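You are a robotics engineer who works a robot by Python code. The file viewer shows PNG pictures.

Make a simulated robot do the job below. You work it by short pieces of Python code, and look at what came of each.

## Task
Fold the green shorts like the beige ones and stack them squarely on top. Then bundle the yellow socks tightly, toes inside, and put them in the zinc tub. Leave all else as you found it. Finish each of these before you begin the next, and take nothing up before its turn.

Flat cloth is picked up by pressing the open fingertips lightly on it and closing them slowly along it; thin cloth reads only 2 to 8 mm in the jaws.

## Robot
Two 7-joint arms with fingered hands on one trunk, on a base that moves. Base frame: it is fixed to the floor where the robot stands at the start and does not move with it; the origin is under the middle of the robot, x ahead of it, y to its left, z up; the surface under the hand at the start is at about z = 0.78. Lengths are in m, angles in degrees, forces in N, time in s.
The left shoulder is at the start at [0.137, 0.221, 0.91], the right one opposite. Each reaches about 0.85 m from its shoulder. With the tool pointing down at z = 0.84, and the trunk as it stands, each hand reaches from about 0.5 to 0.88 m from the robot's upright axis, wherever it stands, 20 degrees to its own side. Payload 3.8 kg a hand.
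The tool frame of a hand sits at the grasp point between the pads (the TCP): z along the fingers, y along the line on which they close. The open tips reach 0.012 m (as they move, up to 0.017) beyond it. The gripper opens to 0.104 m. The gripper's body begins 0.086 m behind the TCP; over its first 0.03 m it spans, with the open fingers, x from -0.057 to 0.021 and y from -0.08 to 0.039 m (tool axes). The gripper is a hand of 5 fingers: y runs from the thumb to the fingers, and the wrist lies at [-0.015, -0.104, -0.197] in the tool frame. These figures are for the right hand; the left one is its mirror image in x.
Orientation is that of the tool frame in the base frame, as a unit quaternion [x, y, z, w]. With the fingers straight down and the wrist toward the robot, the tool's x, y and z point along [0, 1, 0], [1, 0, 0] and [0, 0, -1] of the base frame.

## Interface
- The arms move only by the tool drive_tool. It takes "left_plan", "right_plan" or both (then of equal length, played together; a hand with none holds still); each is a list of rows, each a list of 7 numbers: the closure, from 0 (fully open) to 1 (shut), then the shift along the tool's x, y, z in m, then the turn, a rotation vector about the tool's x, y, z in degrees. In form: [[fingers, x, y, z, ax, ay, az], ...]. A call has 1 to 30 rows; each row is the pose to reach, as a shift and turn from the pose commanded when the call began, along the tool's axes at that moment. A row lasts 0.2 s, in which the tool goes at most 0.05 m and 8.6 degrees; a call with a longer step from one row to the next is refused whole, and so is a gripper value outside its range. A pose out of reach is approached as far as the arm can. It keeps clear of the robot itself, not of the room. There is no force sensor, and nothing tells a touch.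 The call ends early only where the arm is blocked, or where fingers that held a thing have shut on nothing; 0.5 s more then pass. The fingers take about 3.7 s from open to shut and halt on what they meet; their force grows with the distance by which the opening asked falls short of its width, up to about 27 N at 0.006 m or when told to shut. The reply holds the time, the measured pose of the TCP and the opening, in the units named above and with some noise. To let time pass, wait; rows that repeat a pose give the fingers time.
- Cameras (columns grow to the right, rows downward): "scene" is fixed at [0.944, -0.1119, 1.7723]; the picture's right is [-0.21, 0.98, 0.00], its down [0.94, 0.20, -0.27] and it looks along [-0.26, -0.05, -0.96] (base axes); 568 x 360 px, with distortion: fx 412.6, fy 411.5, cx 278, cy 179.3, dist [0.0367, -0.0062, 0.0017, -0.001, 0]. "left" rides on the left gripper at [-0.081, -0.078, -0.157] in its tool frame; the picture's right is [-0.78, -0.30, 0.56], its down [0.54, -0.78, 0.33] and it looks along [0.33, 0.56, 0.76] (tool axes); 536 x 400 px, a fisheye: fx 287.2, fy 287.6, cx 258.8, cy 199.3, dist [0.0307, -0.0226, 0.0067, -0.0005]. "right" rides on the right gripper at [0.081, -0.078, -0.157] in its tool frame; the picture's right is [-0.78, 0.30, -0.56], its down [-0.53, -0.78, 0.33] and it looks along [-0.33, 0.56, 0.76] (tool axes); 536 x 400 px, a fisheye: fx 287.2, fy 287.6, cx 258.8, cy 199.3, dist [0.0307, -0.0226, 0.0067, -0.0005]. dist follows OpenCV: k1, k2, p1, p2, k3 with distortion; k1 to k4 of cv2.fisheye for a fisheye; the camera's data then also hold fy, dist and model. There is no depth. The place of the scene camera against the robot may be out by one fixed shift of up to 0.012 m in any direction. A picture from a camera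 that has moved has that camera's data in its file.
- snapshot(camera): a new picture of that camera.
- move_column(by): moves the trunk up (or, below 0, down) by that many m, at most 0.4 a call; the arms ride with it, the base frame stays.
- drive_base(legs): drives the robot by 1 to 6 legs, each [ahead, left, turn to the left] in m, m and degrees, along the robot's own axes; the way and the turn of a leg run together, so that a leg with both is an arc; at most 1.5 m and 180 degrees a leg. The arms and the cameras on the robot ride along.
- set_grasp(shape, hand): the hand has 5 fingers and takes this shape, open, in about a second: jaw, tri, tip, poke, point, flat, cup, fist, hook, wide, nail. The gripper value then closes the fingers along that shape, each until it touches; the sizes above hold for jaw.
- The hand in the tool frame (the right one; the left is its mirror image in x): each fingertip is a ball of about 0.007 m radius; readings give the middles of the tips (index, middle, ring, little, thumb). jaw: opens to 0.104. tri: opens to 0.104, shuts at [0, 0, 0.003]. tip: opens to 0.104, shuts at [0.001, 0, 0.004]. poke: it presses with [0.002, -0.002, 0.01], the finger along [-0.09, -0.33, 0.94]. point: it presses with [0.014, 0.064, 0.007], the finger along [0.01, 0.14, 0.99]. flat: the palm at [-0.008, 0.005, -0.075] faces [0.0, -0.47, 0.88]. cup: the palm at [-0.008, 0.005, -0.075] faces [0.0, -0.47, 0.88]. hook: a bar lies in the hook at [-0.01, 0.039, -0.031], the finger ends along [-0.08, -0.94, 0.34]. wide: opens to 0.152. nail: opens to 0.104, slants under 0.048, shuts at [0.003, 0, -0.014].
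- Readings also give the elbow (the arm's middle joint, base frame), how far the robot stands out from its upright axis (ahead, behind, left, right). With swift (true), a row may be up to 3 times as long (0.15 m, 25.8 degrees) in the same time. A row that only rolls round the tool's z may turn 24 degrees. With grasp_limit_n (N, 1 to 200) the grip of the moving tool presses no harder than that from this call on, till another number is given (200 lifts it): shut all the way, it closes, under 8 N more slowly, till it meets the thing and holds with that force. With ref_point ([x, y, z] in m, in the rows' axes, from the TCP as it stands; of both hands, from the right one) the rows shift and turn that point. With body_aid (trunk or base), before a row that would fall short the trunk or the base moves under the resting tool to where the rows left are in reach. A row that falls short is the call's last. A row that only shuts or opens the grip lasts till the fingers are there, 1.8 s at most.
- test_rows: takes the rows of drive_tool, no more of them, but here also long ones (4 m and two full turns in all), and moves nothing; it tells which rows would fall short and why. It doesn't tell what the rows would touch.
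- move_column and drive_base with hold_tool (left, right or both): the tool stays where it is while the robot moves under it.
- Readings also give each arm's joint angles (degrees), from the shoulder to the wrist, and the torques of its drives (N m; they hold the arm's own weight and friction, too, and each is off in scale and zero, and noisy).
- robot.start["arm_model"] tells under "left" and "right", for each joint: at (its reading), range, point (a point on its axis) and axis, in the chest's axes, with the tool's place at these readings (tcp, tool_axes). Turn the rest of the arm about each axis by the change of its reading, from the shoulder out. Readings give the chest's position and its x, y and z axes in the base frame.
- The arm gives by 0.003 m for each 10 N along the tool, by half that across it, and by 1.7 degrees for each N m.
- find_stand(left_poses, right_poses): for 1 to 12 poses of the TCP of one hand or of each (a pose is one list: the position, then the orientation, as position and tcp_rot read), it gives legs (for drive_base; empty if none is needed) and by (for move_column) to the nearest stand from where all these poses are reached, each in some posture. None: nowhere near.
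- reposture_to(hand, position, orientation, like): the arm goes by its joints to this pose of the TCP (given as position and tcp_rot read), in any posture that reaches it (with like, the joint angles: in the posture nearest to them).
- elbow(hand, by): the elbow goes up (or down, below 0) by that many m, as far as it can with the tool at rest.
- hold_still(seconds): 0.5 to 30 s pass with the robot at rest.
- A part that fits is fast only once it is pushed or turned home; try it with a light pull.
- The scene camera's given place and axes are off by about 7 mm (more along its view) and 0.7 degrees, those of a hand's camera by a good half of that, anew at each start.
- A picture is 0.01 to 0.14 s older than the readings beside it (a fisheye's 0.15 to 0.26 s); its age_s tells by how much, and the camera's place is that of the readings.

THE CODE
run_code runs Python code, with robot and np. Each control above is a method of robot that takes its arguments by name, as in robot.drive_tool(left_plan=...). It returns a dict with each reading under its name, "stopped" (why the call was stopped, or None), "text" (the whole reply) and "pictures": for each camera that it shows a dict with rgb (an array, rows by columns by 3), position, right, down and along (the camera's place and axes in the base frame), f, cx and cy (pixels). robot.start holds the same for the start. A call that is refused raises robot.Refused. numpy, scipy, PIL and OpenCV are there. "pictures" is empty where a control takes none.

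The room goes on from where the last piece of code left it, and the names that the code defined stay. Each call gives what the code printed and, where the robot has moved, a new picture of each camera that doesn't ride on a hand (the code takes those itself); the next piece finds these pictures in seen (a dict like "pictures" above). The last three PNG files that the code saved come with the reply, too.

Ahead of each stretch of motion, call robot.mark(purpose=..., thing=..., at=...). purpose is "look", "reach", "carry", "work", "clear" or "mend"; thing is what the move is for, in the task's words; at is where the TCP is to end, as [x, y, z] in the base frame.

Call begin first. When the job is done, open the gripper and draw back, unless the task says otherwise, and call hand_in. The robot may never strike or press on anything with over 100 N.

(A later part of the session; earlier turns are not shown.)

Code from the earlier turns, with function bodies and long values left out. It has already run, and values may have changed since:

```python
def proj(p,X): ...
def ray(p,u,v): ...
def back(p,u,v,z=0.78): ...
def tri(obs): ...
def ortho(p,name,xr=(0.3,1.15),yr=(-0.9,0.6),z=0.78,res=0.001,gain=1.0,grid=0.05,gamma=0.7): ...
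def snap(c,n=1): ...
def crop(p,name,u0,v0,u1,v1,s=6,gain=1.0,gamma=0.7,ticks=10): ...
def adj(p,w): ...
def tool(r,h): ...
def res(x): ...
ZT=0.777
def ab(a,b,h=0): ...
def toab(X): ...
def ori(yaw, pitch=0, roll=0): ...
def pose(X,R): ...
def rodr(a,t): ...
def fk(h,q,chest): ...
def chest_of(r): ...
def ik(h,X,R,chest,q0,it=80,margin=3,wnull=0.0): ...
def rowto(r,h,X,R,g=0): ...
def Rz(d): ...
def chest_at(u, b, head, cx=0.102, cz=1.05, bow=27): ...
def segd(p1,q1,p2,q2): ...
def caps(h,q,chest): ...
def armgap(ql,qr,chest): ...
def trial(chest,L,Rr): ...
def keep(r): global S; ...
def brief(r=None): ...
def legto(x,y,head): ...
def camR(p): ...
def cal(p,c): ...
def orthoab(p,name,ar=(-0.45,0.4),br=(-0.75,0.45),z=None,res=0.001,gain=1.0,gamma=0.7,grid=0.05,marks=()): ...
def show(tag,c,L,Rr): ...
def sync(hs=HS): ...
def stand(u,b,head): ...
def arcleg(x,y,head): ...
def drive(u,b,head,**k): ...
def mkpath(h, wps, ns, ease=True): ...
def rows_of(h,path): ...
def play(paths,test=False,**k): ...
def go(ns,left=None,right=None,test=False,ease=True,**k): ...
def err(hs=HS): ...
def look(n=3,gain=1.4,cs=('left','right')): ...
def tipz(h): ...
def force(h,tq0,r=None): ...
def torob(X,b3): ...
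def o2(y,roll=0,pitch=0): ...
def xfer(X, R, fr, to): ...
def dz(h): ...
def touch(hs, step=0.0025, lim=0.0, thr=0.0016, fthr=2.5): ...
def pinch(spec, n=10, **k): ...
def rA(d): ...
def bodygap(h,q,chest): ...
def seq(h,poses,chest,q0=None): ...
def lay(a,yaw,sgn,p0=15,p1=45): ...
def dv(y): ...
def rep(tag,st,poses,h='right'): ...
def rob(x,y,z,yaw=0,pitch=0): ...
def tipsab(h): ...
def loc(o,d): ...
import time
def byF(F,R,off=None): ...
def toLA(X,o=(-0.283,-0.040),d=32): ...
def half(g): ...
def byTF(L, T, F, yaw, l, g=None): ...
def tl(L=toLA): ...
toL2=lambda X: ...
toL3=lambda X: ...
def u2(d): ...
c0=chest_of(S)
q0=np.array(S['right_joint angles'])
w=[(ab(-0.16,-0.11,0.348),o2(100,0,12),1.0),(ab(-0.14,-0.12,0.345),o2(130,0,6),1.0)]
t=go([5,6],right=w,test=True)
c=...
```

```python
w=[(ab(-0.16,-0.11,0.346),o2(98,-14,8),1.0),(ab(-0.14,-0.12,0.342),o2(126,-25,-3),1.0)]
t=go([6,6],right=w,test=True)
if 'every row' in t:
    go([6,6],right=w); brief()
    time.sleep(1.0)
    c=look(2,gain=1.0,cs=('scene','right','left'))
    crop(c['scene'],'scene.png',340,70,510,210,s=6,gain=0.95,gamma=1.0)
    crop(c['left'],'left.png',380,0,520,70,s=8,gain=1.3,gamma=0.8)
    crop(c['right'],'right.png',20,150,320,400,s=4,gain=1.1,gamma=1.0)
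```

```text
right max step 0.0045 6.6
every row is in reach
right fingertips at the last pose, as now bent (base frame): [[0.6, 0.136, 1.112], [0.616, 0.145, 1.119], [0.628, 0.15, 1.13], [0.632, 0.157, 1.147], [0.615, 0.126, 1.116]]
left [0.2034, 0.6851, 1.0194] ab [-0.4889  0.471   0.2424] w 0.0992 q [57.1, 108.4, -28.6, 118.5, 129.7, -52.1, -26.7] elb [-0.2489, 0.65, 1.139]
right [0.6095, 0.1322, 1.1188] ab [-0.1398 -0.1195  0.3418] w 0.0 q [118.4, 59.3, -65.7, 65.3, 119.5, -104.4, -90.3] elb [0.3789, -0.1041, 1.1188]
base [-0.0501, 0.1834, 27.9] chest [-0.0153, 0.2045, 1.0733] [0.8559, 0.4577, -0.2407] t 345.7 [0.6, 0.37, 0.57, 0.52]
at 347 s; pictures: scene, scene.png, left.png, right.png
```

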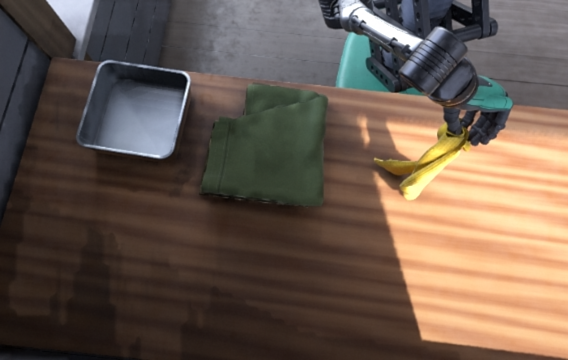

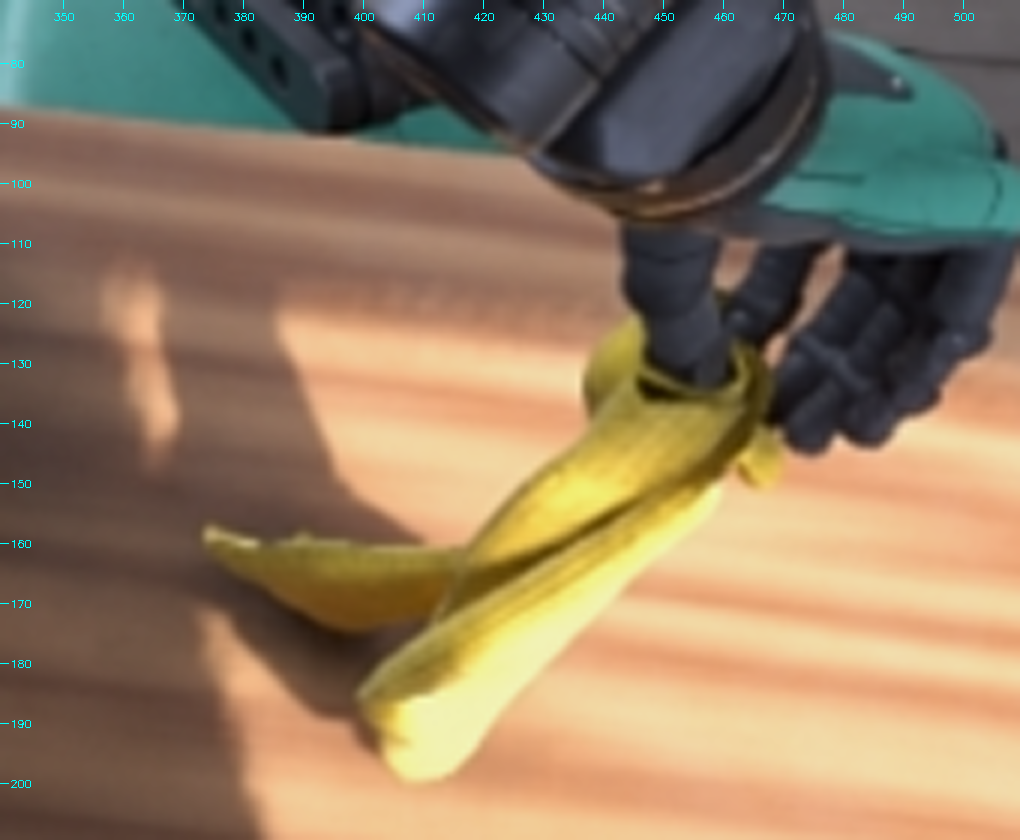

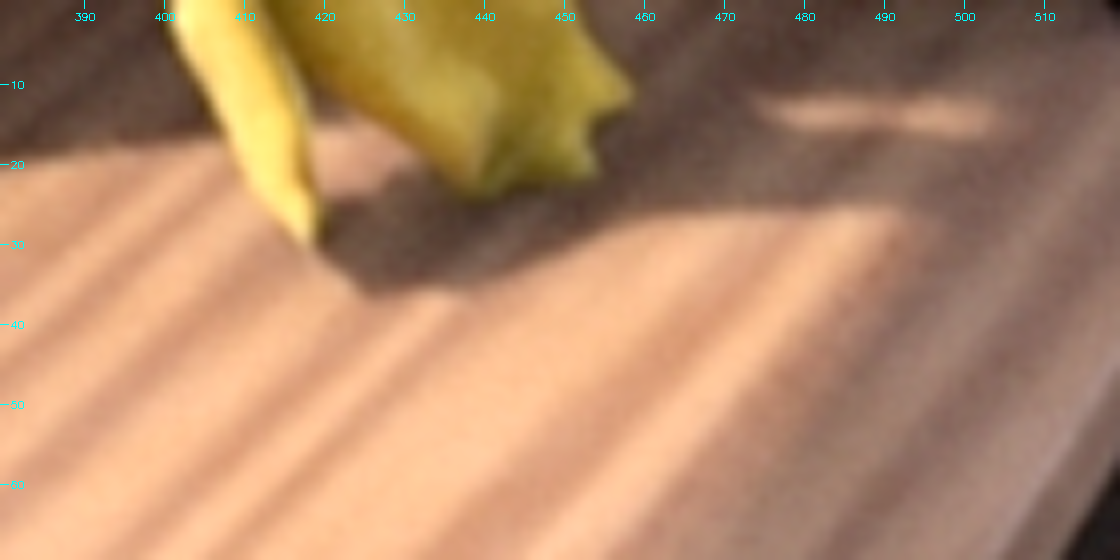

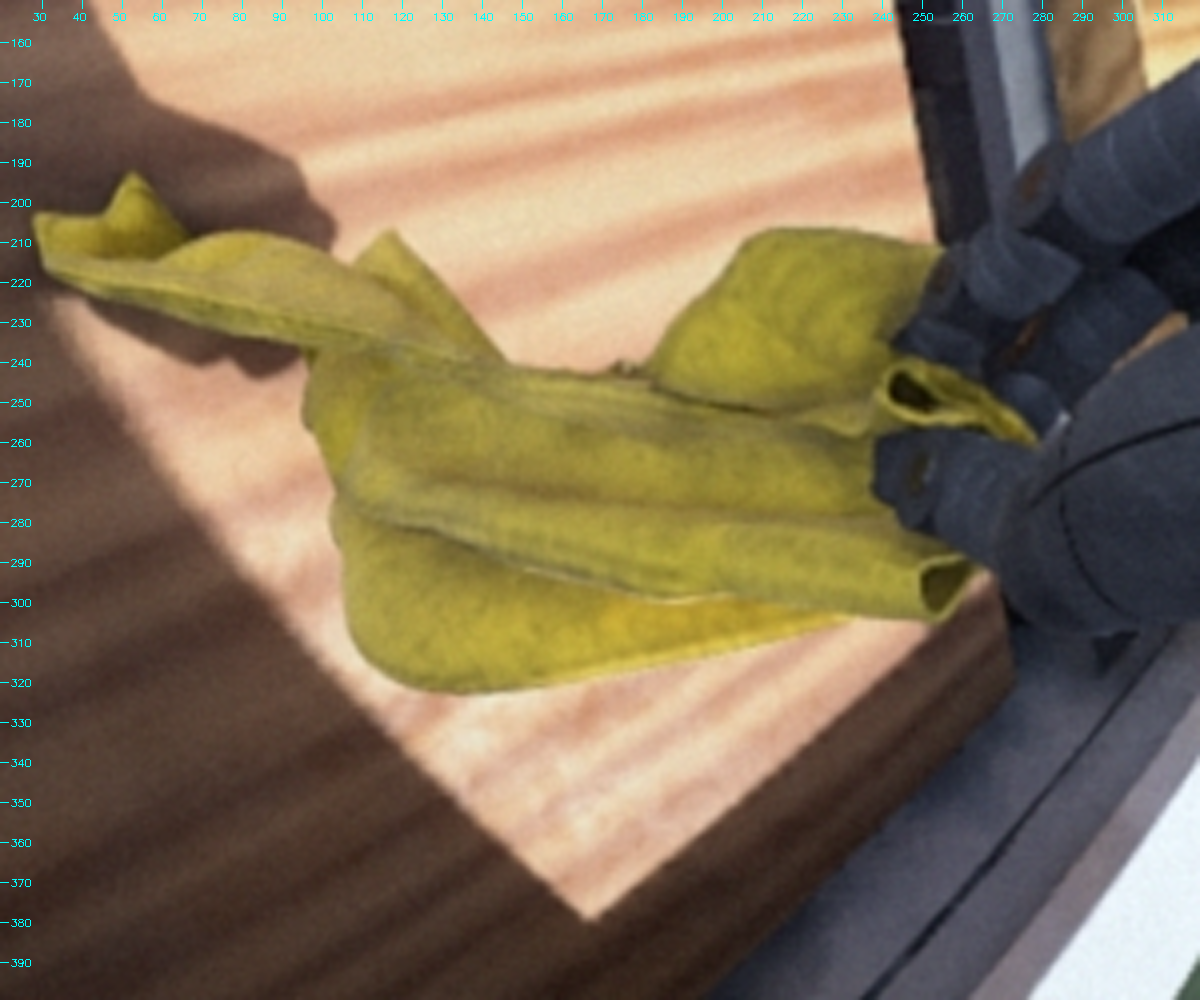

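```python
Ru=o2(128,-22,0)
w=[(ab(-0.235,0.0,0.352),Ru,1.0),(ab(-0.30,0.15,0.352),Ru,1.0),(ab(-0.30,0.235,0.35),o2(135,-15,2),1.0),(ab(-0.245,0.258,0.343),o2(138,-12,4),1.0),(ab(-0.21,0.195,0.31),o2(135,-12,4),1.0),(ab(-0.175,0.08,0.285),o2(122,-12,4),1.0)]
ns=[6,5,3,3,3,6]
t=go(ns,right=w,test=True)
if 'every row' in t:
    robot.mark(purpose='mend',thing='yellow socks',at=w[-1][0].tolist())
    go(ns,right=w); brief()
    time.sleep(0.5)
    c=look(2,gain=1.0,cs=('scene','right','left'))
    crop(c['scene'],'scene.png',430,90,568,220,s=6,gain=0.95,gamma=1.0)
    crop(c['left'],'left.png',280,0,470,130,s=6,gain=1.1,gamma=0.9)
    crop(c['right'],'right.png',20,80,320,380,s=3,gain=1.1,gamma=1.0)
```

```text
right max step 0.042 4.2
every row is in reach
right fingertips at the last pose, as now bent (base frame): [[0.544, 0.331, 1.057], [0.562, 0.34, 1.06], [0.577, 0.344, 1.066], [0.585, 0.352, 1.082], [0.559, 0.321, 1.058]]
left [0.2033, 0.6848, 1.0196] ab [-0.4891  0.4707  0.2426] w 0.0992 q [57.2, 108.4, -28.6, 118.5, 129.7, -52.1, -26.7] elb [-0.2489, 0.65, 1.139]
right [0.5553, 0.3272, 1.0613] ab [-0.1743  0.0799  0.2843] w 0.0 q [112.5, 40.1, -70.3, 66.6, 121.0, -90.1, -68.0] elb [0.4111, -0.0071, 1.11]
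base [-0.0501, 0.1834, 27.9] chest [-0.0153, 0.2043, 1.0732] [0.8559, 0.4578, -0.2407] t 352.5 [0.65, 0.37, 0.57, 0.46]
at 354 s; pictures: scene, scene.png, left.png, right.png
```

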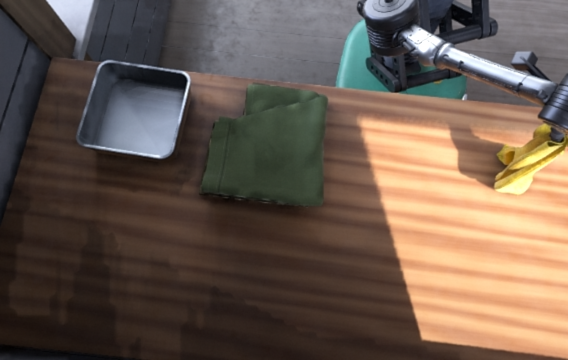

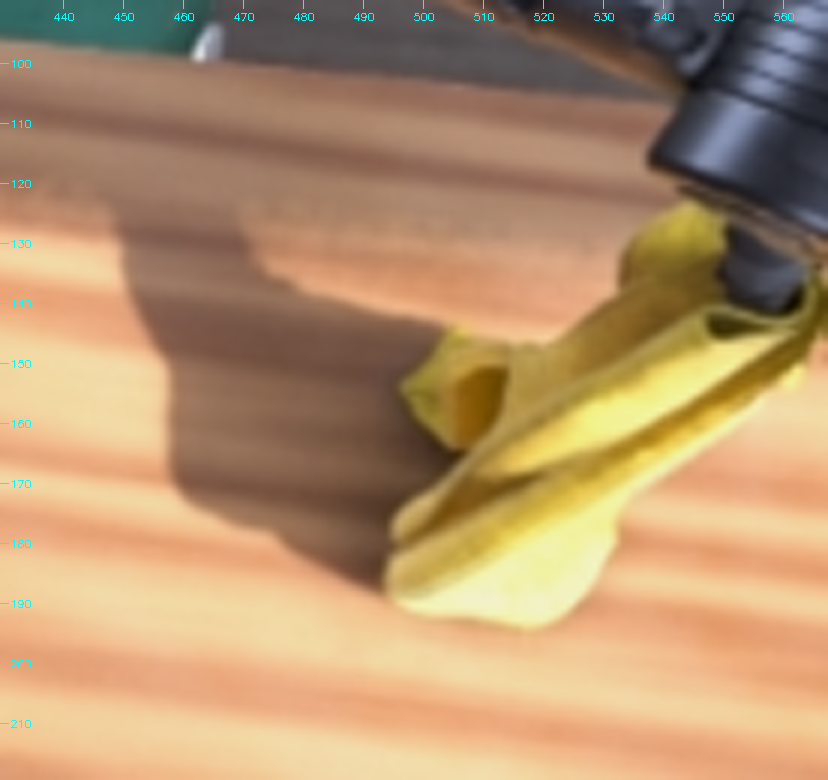

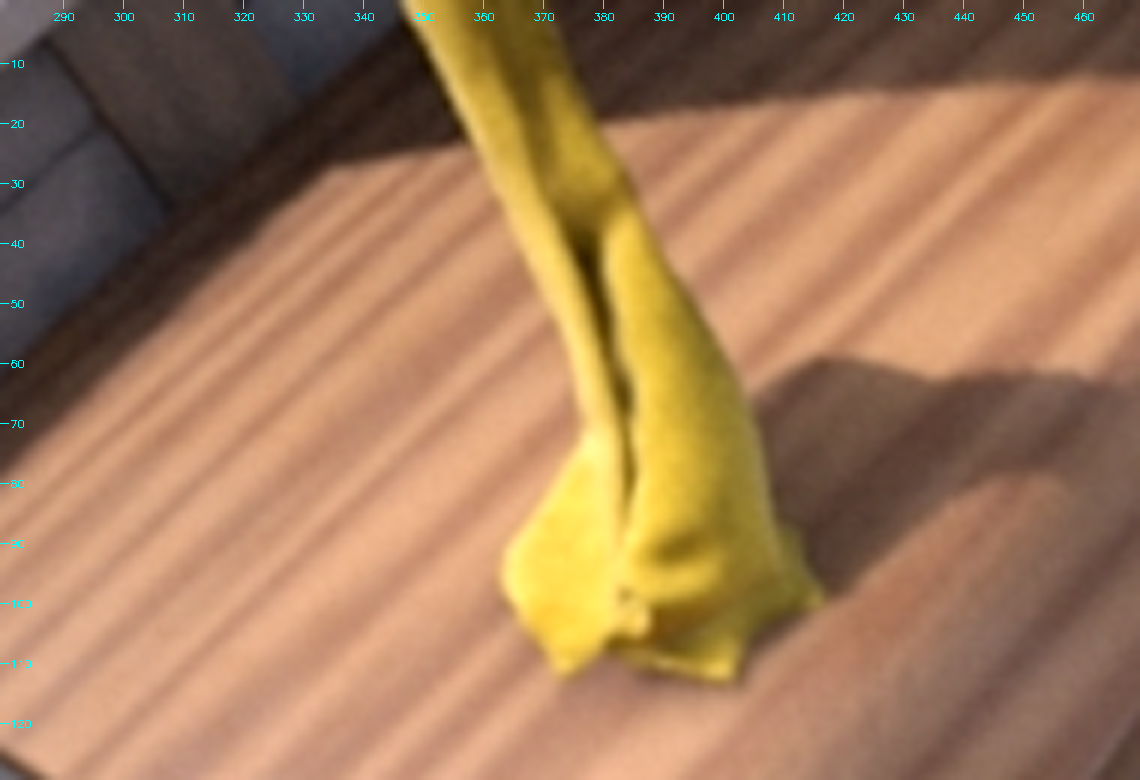

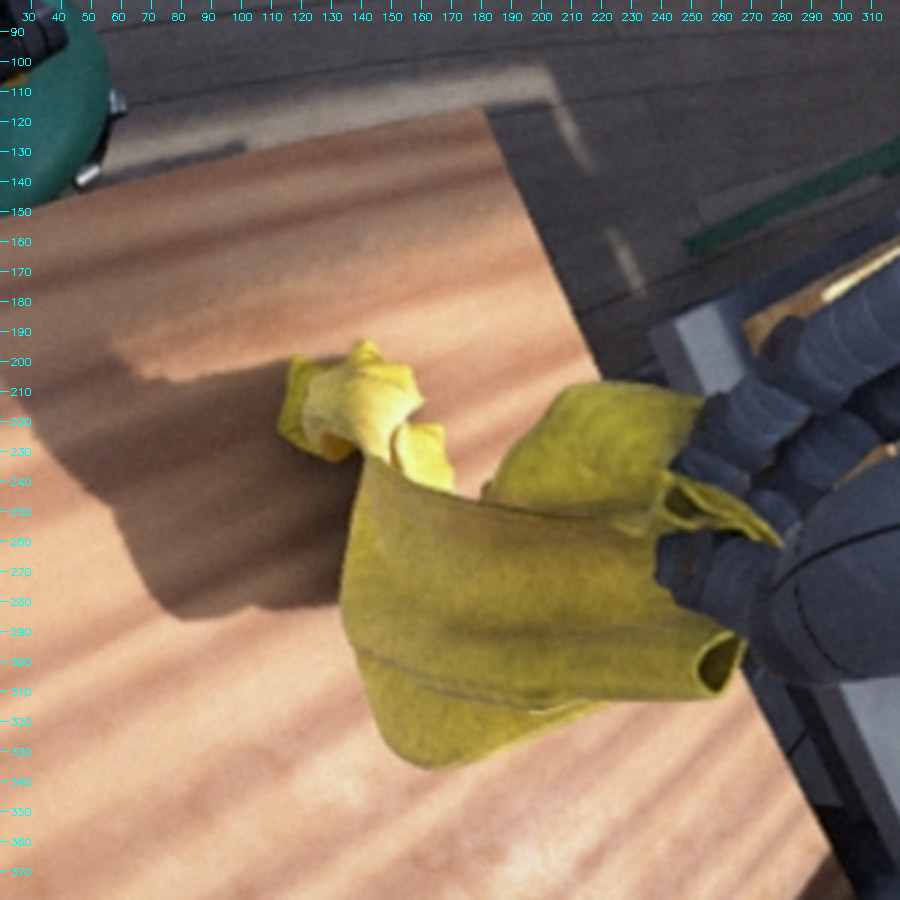

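```python
c=look(6,gain=1.0,cs=('scene','right','left'))
crop(c['scene'],'scene.png',485,130,545,200,s=12,gain=0.95,gamma=1.3)
crop(c['left'],'left.png',350,20,430,120,s=10,gain=1.0,gamma=1.4)
crop(c['right'],'right.png',100,180,190,270,s=10,gain=1.0,gamma=1.4)
for nm,obs in [('B a',[('left',402,113),('right',141,193)]),('B b',[('left',417,100),('right',118,198)]),('B c',[('left',386,102),('right',160,213)]),('A a',[('left',374,113),('right',167,221)])]:
    X,e=tri([(c[k],u,v) for k,u,v in obs]); print(nm,toab(X),np.round(e,4),{k:proj(c[k],X).round().tolist() for k in c})
```

```text
B a [-0.2728  0.1779  0.0029] [0.0042 0.0042] {'scene': [522.0, 146.0], 'right': [139.0, 192.0], 'left': [400.0, 113.0]}
B b [-0.2793  0.1366  0.0027] [0.0044 0.0044] {'scene': [505.0, 142.0], 'right': [115.0, 197.0], 'left': [415.0, 100.0]}
B c [-0.2339  0.1805  0.0204] [0.0089 0.0089] {'scene': [528.0, 158.0], 'right': [155.0, 211.0], 'left': [381.0, 102.0]}
A a [-0.2141  0.2011  0.0009] [0.005 0.005] {'scene': [532.0, 169.0], 'right': [164.0, 220.0], 'left': [372.0, 113.0]}
at 354 s; pictures: scene.png, left.png, right.png
```

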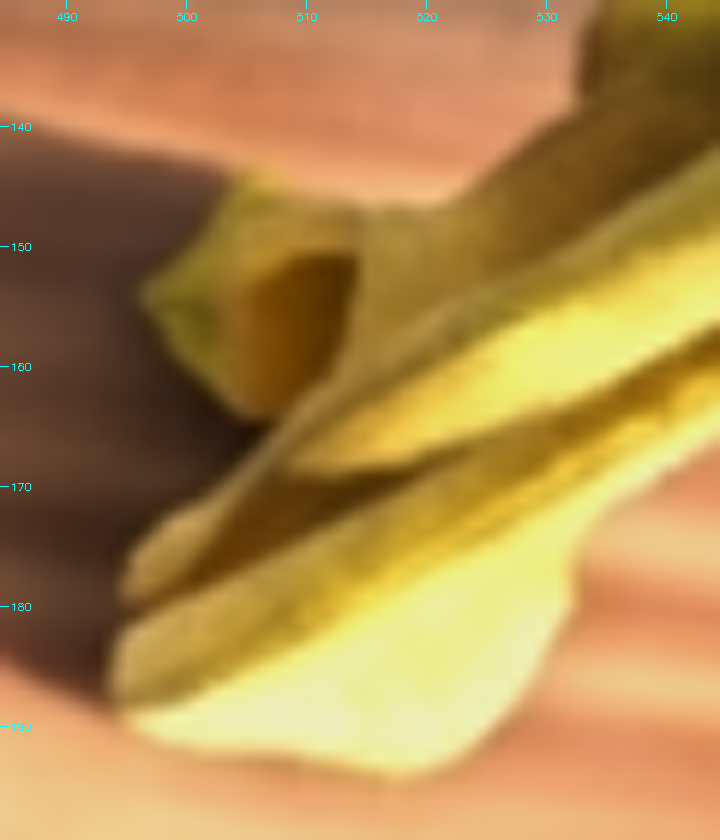

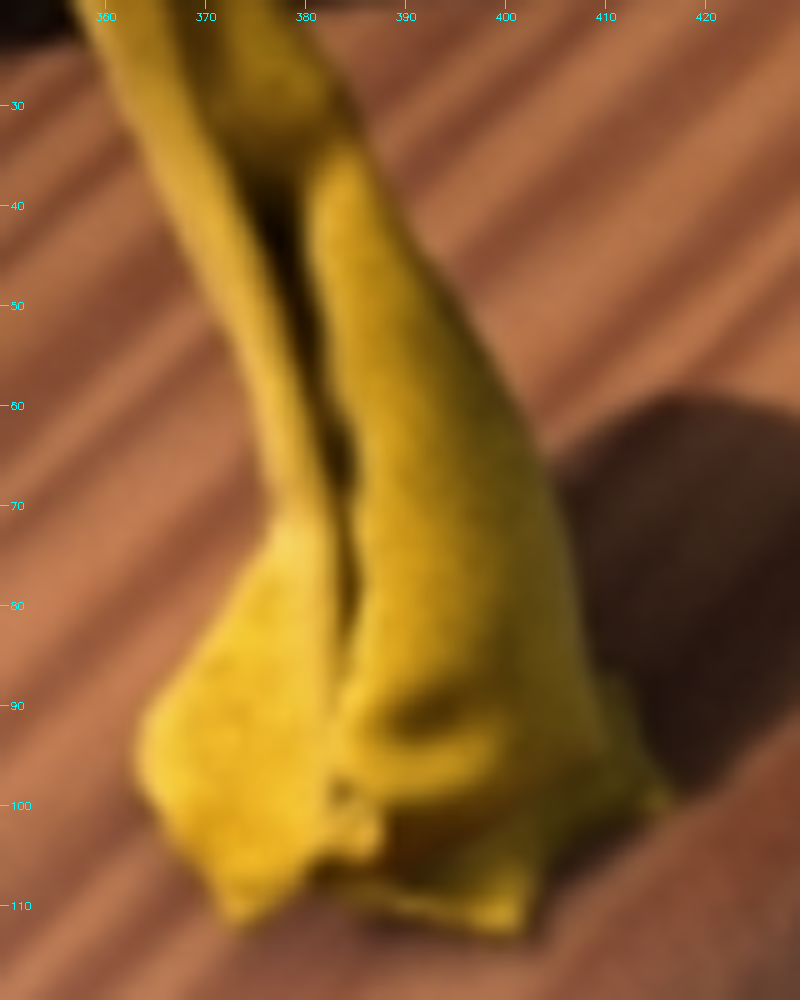

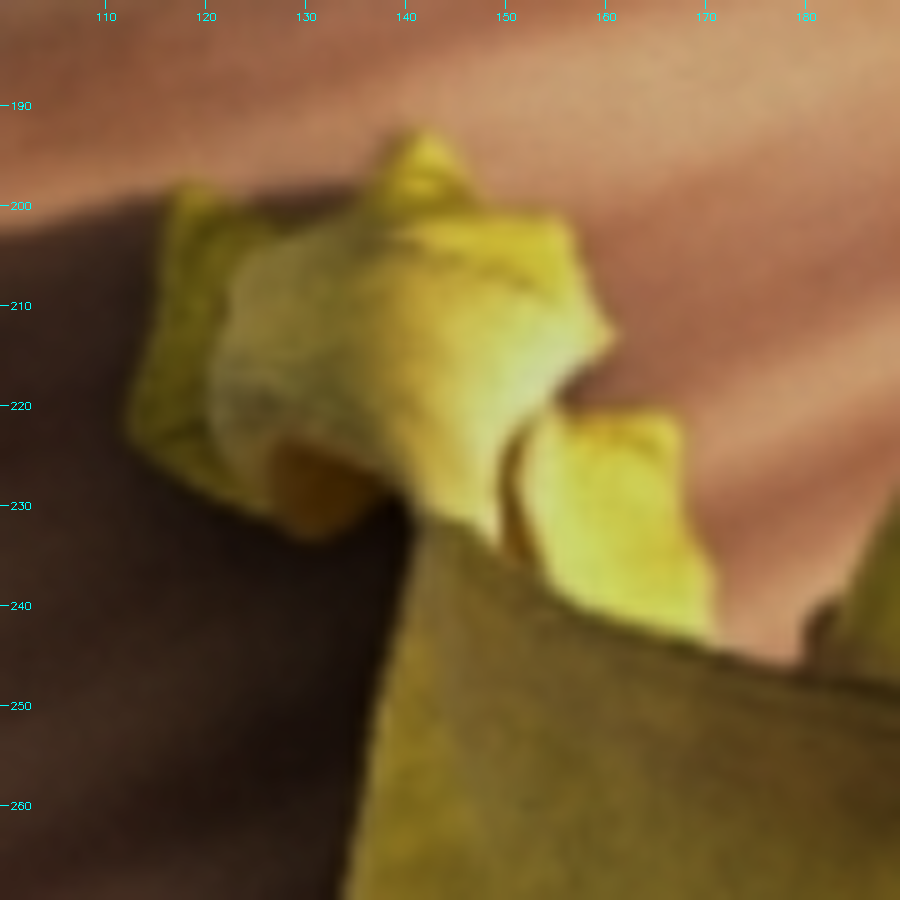

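```python
w=[(ab(-0.105,-0.06,0.272),o2(112,-14,0),1.0)]
t=go(8,right=w,test=True)
if 'every row' in t:
    go(8,right=w); brief()
    time.sleep(0.5)
    c=look(3,gain=1.0,cs=('scene','right','left'))
    crop(c['scene'],'scene.png',410,110,550,220,s=7,gain=0.95,gamma=1.2)
    crop(c['left'],'left.png',350,0,470,110,s=8,gain=1.0,gamma=1.1)
    crop(c['right'],'right.png',80,130,300,350,s=4,gain=1.0,gamma=1.1)
```

```text
right max step 0.0242 1.7
every row is in reach
right fingertips at the last pose, as now bent (base frame): [[0.629, 0.201, 1.043], [0.647, 0.206, 1.047], [0.663, 0.208, 1.055], [0.671, 0.215, 1.071], [0.641, 0.188, 1.045]]
left [0.2033, 0.685, 1.0194] ab [-0.489   0.4709  0.2424] w 0.0992 q [57.2, 108.4, -28.6, 118.5, 129.7, -52.1, -26.7] elb [-0.2489, 0.65, 1.139]
right [0.6386, 0.1951, 1.0485] ab [-0.1046 -0.0598  0.2715] w 0.0 q [113.3, 51.1, -71.1, 59.4, 116.5, -95.1, -77.2] elb [0.3989, -0.0621, 1.1069]
base [-0.0501, 0.1834, 27.9] chest [-0.0152, 0.2045, 1.073] [0.8558, 0.4577, -0.241] t 355.9 [0.66, 0.37, 0.57, 0.49]
at 357 s; pictures: scene, scene.png, left.png, right.png
```

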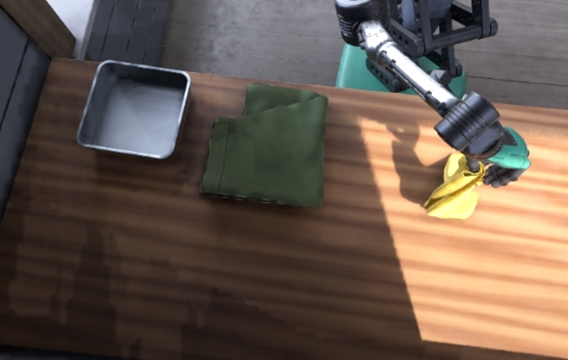

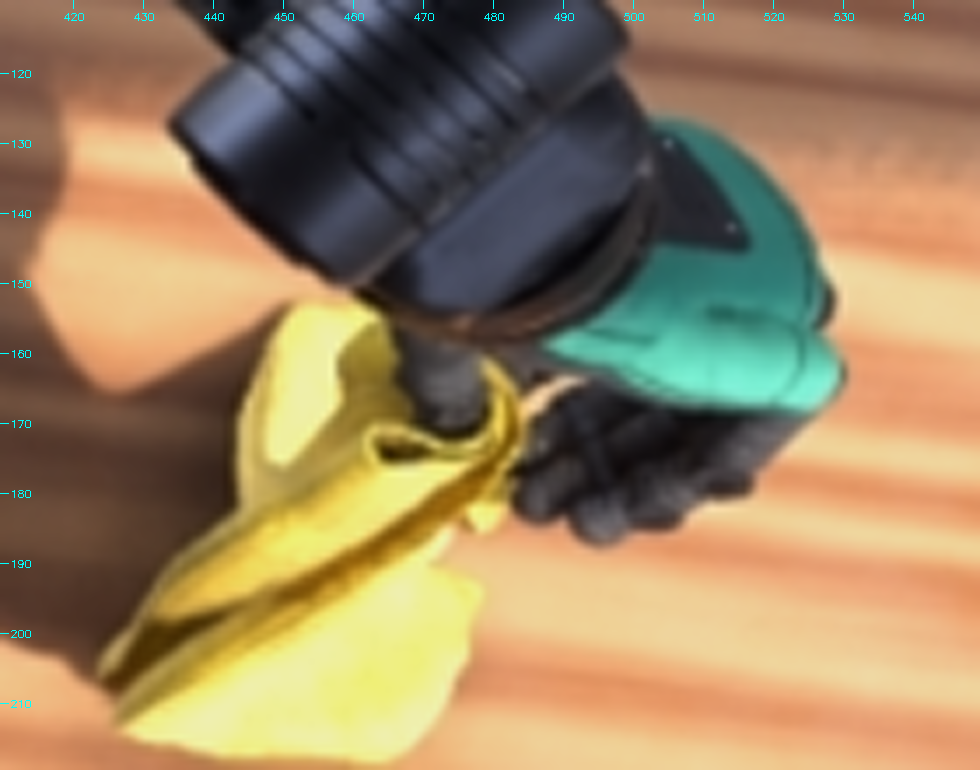

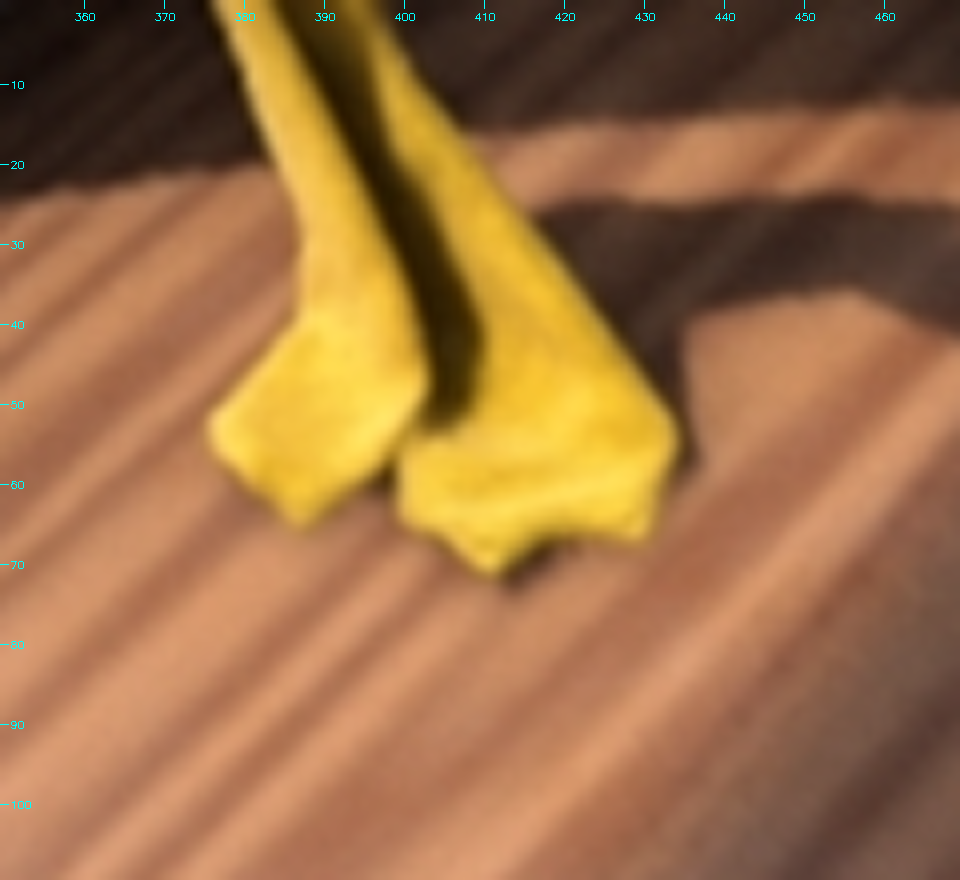

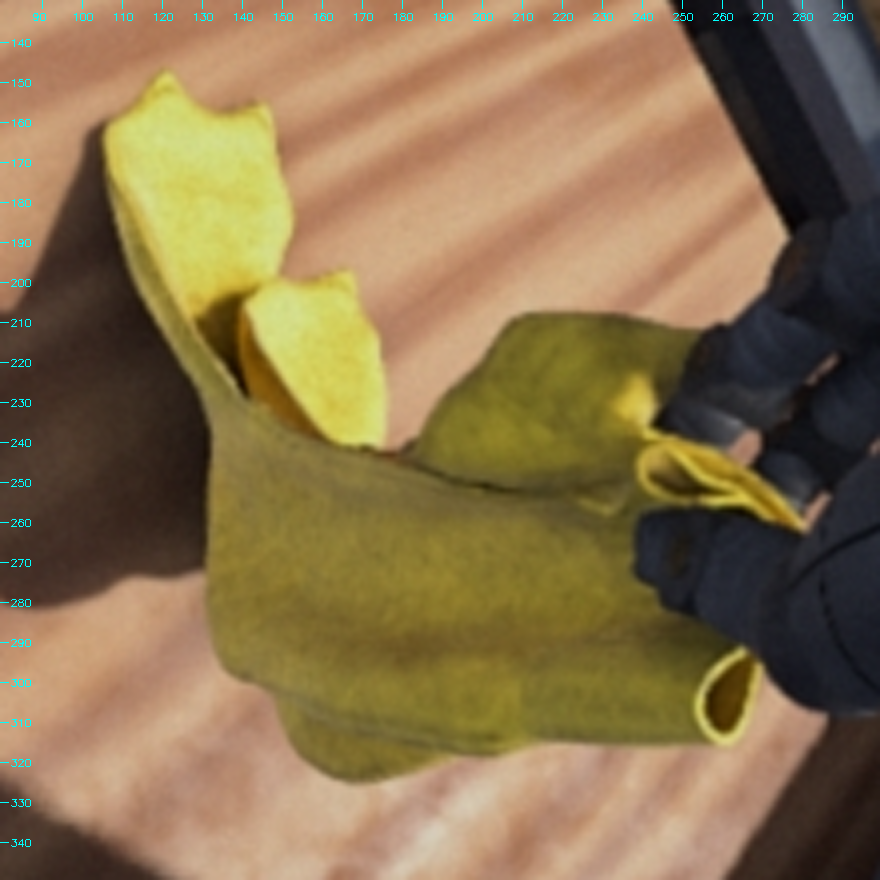

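```python
w=[(ab(-0.08,-0.105,0.20),o2(106,-12,-4),1.0),(ab(-0.07,-0.165,0.12),o2(100,-10,-8),1.0),(ab(-0.072,-0.222,0.048),o2(95,-8,-10),1.0)]
t=go([4,4,5],right=w,test=True)
if 'every row' in t:
    go([4,4,5],right=w); brief()
    c=look(3,gain=1.0,cs=('scene','right','left'))
    orthoab(c['scene'],'scene.png',ar=(-0.32,0.03),br=(-0.32,0.14),z=ZT+0.008,res=0.0005,gain=0.9,gamma=1.1);
    crop(c['left'],'left.png',340,0,470,100,s=8,gain=1.0,gamma=1.0)
    crop(c['right'],'right.png',100,0,400,320,s=3,gain=1.0,gamma=1.0)
```

```text
right max step 0.0324 2.4
every row is in reach
right fingertips at the last pose, as now bent (base frame): [[0.679, 0.044, 0.819], [0.699, 0.044, 0.821], [0.714, 0.043, 0.828], [0.725, 0.049, 0.842], [0.687, 0.028, 0.823]]
left [0.2034, 0.685, 1.0195] ab [-0.4889  0.4709  0.2425] w 0.0992 q [57.2, 108.4, -28.5, 118.5, 129.8, -52.2, -26.7] elb [-0.249, 0.6491, 1.1381]
right [0.6871, 0.0365, 0.8244] ab [-0.072  -0.2224  0.0474] w 0.0 q [94.7, 65.6, -80.2, 59.5, 111.7, -78.0, -85.0] elb [0.3721, -0.1271, 1.0441]
base [-0.0501, 0.1834, 27.9] chest [-0.015, 0.2046, 1.0726] [0.8557, 0.4576, -0.2417] t 359.5 [0.64, 0.37, 0.57, 0.59]
at 360 s; pictures: scene, scene.png, left.png, right.png
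```

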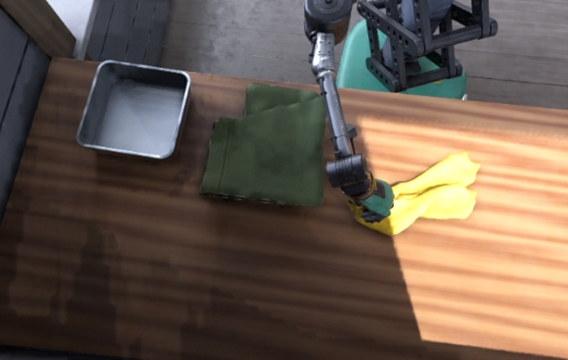

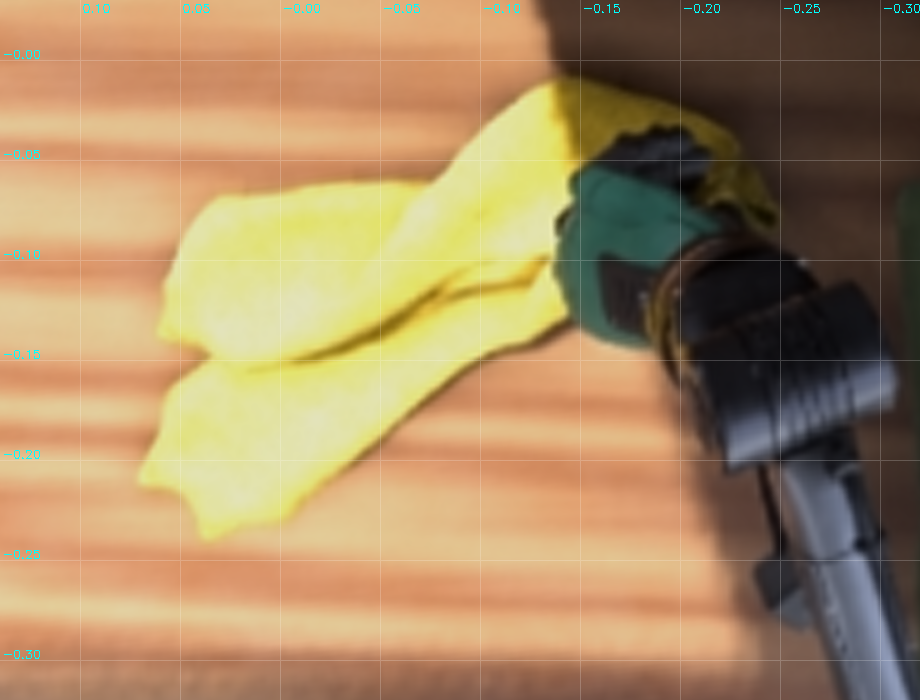

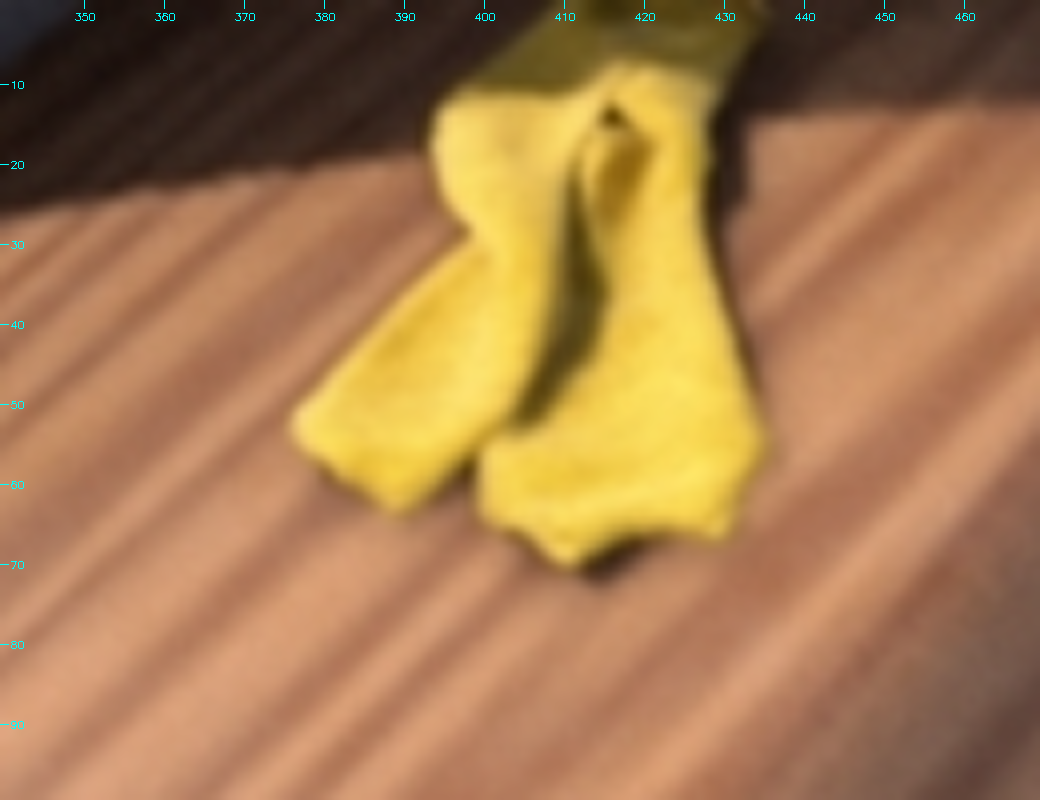

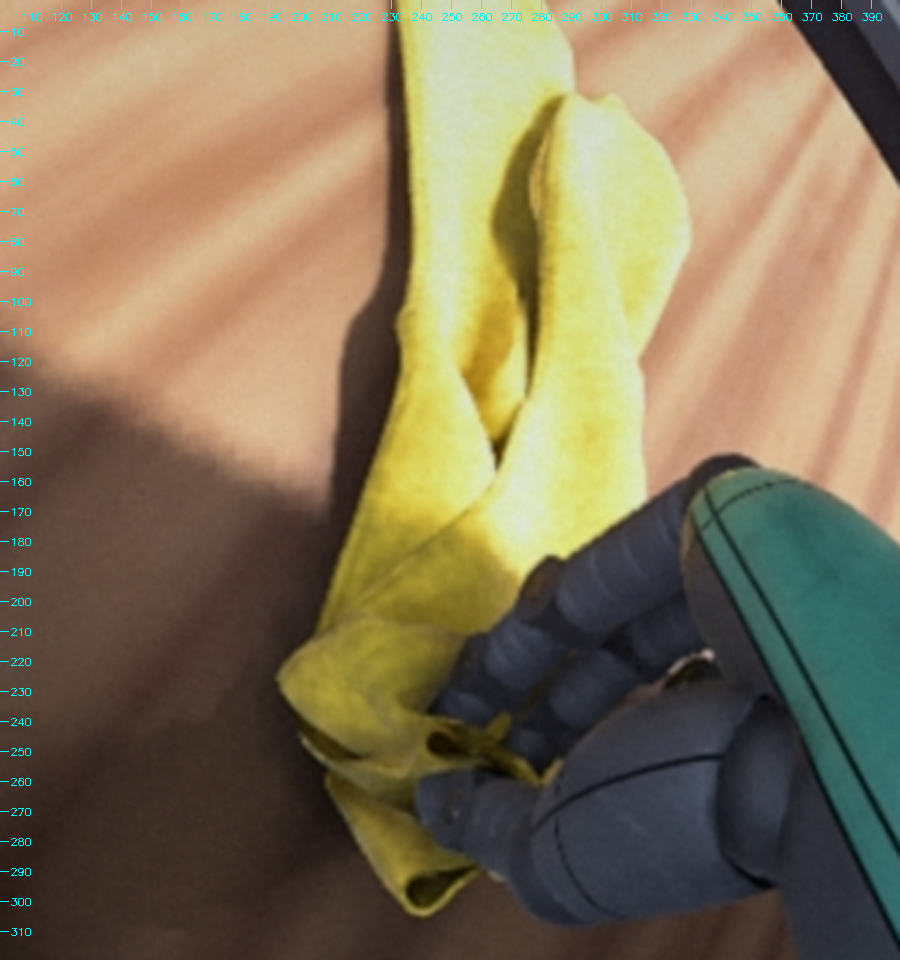

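```python
w=[(ab(-0.072,-0.228,0.05),o2(95,-8,-10),0.68),(ab(-0.08,-0.20,0.105),o2(95,-5,-5),0.55),(ab(-0.10,0.0,0.085),o2(95,0,0),0.52)]
t=go([6,3,7],right=w,test=True)
if 'every row' in t:
    robot.mark(purpose='reach',thing='yellow socks',at=ab(-0.10,0.015,0.012).tolist())
    go([6,3,7],right=w); brief()
    c=look(4,gain=1.0,cs=('scene','right','left'))
    orthoab(c['scene'],'scene.png',ar=(-0.30,0.03),br=(-0.32,0.14),z=ZT+0.008,res=0.0005,gain=0.9,gamma=1.1);
    orthoab(c['right'],'right.png',ar=(-0.28,-0.02),br=(-0.12,0.12),z=ZT+0.005,res=0.0003,gain=1.0,gamma=1.2,grid=0.02);
    crop(c['left'],'left.png',340,0,470,100,s=8,gain=1.0,gamma=1.0)
```

```text
right max step 0.0344 2.4
every row is in reach
right fingertips at the last pose, as now bent (base frame): [[0.629, 0.263, 0.858], [0.648, 0.262, 0.857], [0.665, 0.26, 0.861], [0.678, 0.265, 0.874], [0.638, 0.247, 0.859]]
left [0.2033, 0.6852, 1.0194] ab [-0.489   0.4711  0.2424] w 0.0992 q [57.1, 108.3, -28.7, 118.5, 129.7, -52.1, -26.7] elb [-0.249, 0.65, 1.139]
right [0.6373, 0.2555, 0.8616] ab [-0.0999  0.0004  0.0846] w 0.0496 q [97.3, 47.1, -79.0, 61.5, 115.1, -74.7, -62.3] elb [0.4081, -0.0401, 1.0451]
base [-0.0501, 0.1834, 27.9] chest [-0.0155, 0.2047, 1.0736] [0.856, 0.4577, -0.2402] t 364.1 [0.71, 0.37, 0.57, 0.48]
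at 364 s; pictures: scene, scene.png, right.png, left.png
```

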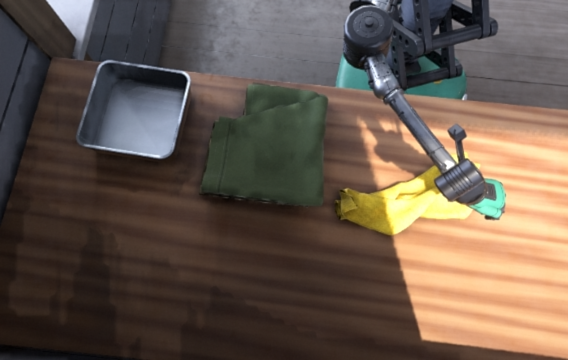

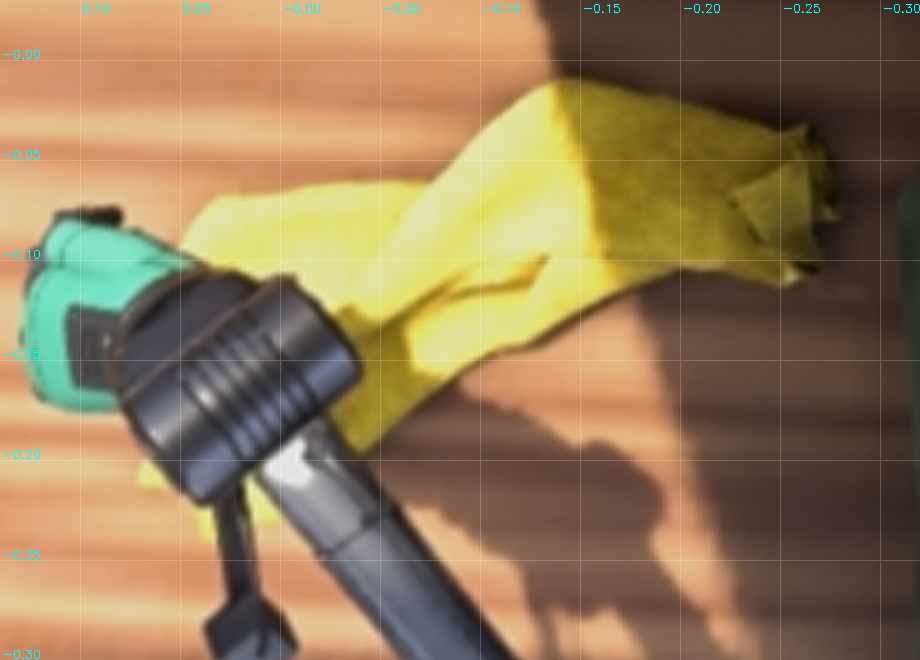

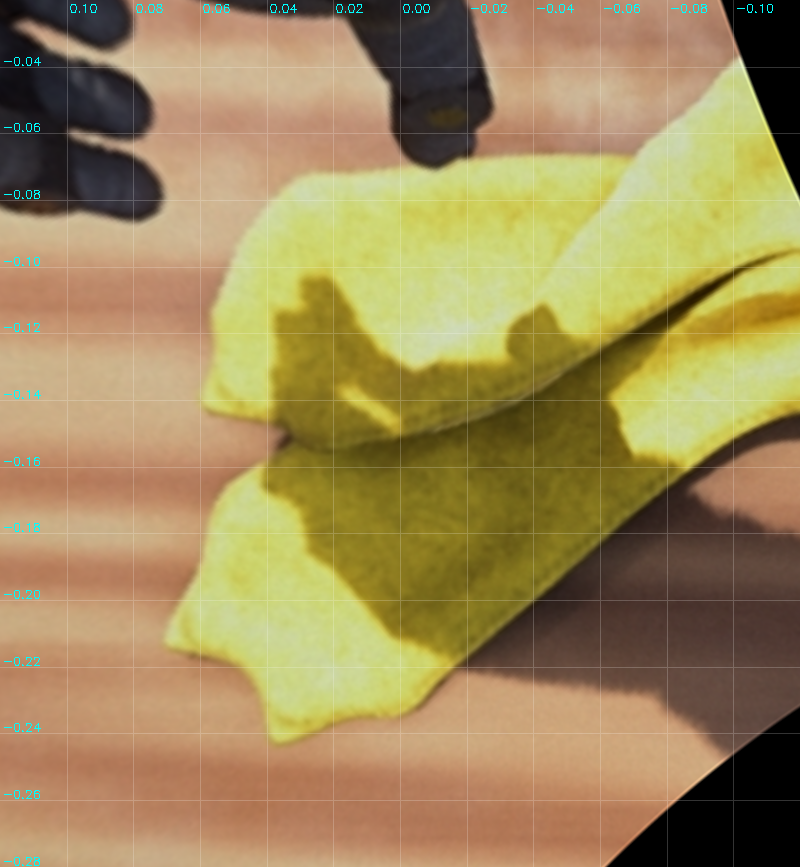

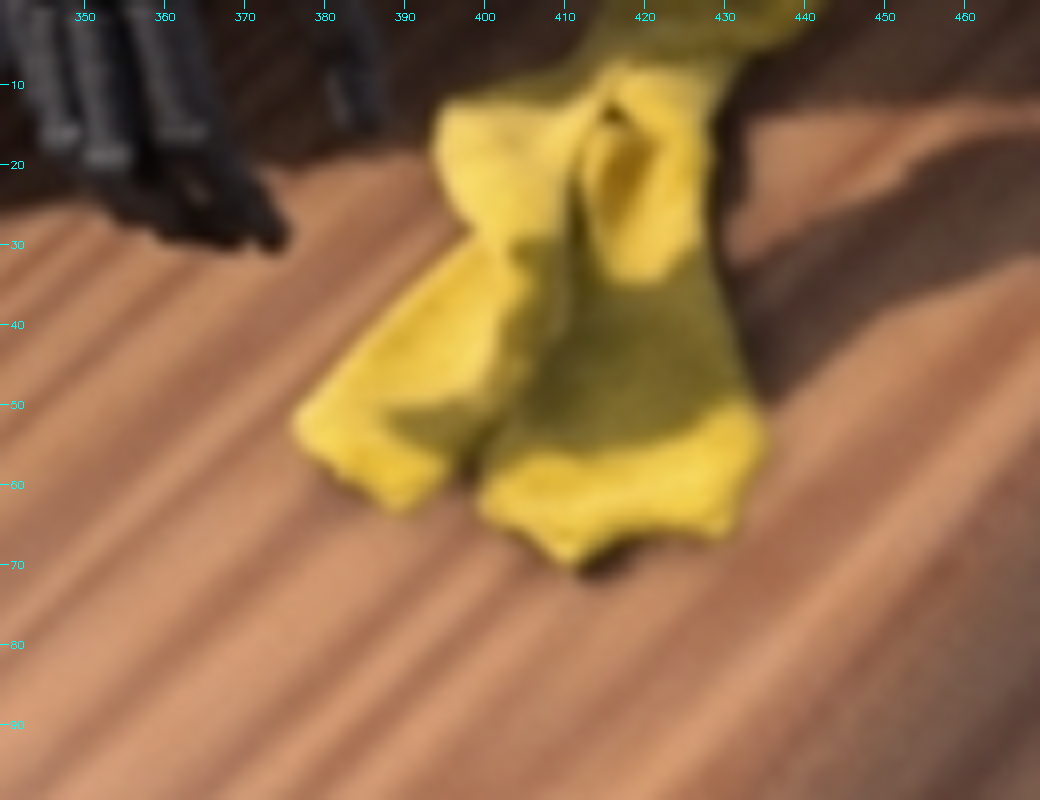

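```python
Rp=o2(92,0,1)
go(4,right=(ab(-0.107,0.015,0.024),Rp,0.52)); tq=S['right_joint torques']
go(3,right=(ab(-0.107,0.015,0.0095),Rp,0.52),ease=False)
f=force('right',tq); print(toab(S['right_position']),f); print(np.round(tipsab('right'),4))
if 3<f[2]<12:
    pinch({'right':-0.016},n=11,grasp_limit_n=10)
    print(toab(S['right_position']),S['right_grip_width']); print(np.round(tipsab('right'),4))
c=look(3,gain=1.0,cs=('right','left'))
crop(c['left'],'left.png',340,0,470,100,s=8,gain=1.0,gamma=1.0)
crop(c['right'],'right.png',60,140,360,400,s=3,gain=1.0,gamma=1.0)
```

```text
[-0.1068  0.0158  0.0133] [-0.   0.2  6.4]
[[-0.1142  0.0471  0.0098]
 [-0.097   0.0477  0.0102]
 [-0.08    0.0488  0.0143]
 [-0.0652  0.0501  0.0255]
 [-0.1062 -0.0176  0.0099]]
[-0.1067  0.0009  0.013 ] 0.0087
[[-0.1131  0.0116  0.01  ]
 [-0.0955  0.0129  0.011 ]
 [-0.0787  0.0096  0.0128]
 [-0.066   0.0111  0.0243]
 [-0.1073 -0.0054  0.0121]]
at 370 s; pictures: scene, left.png, right.png
```

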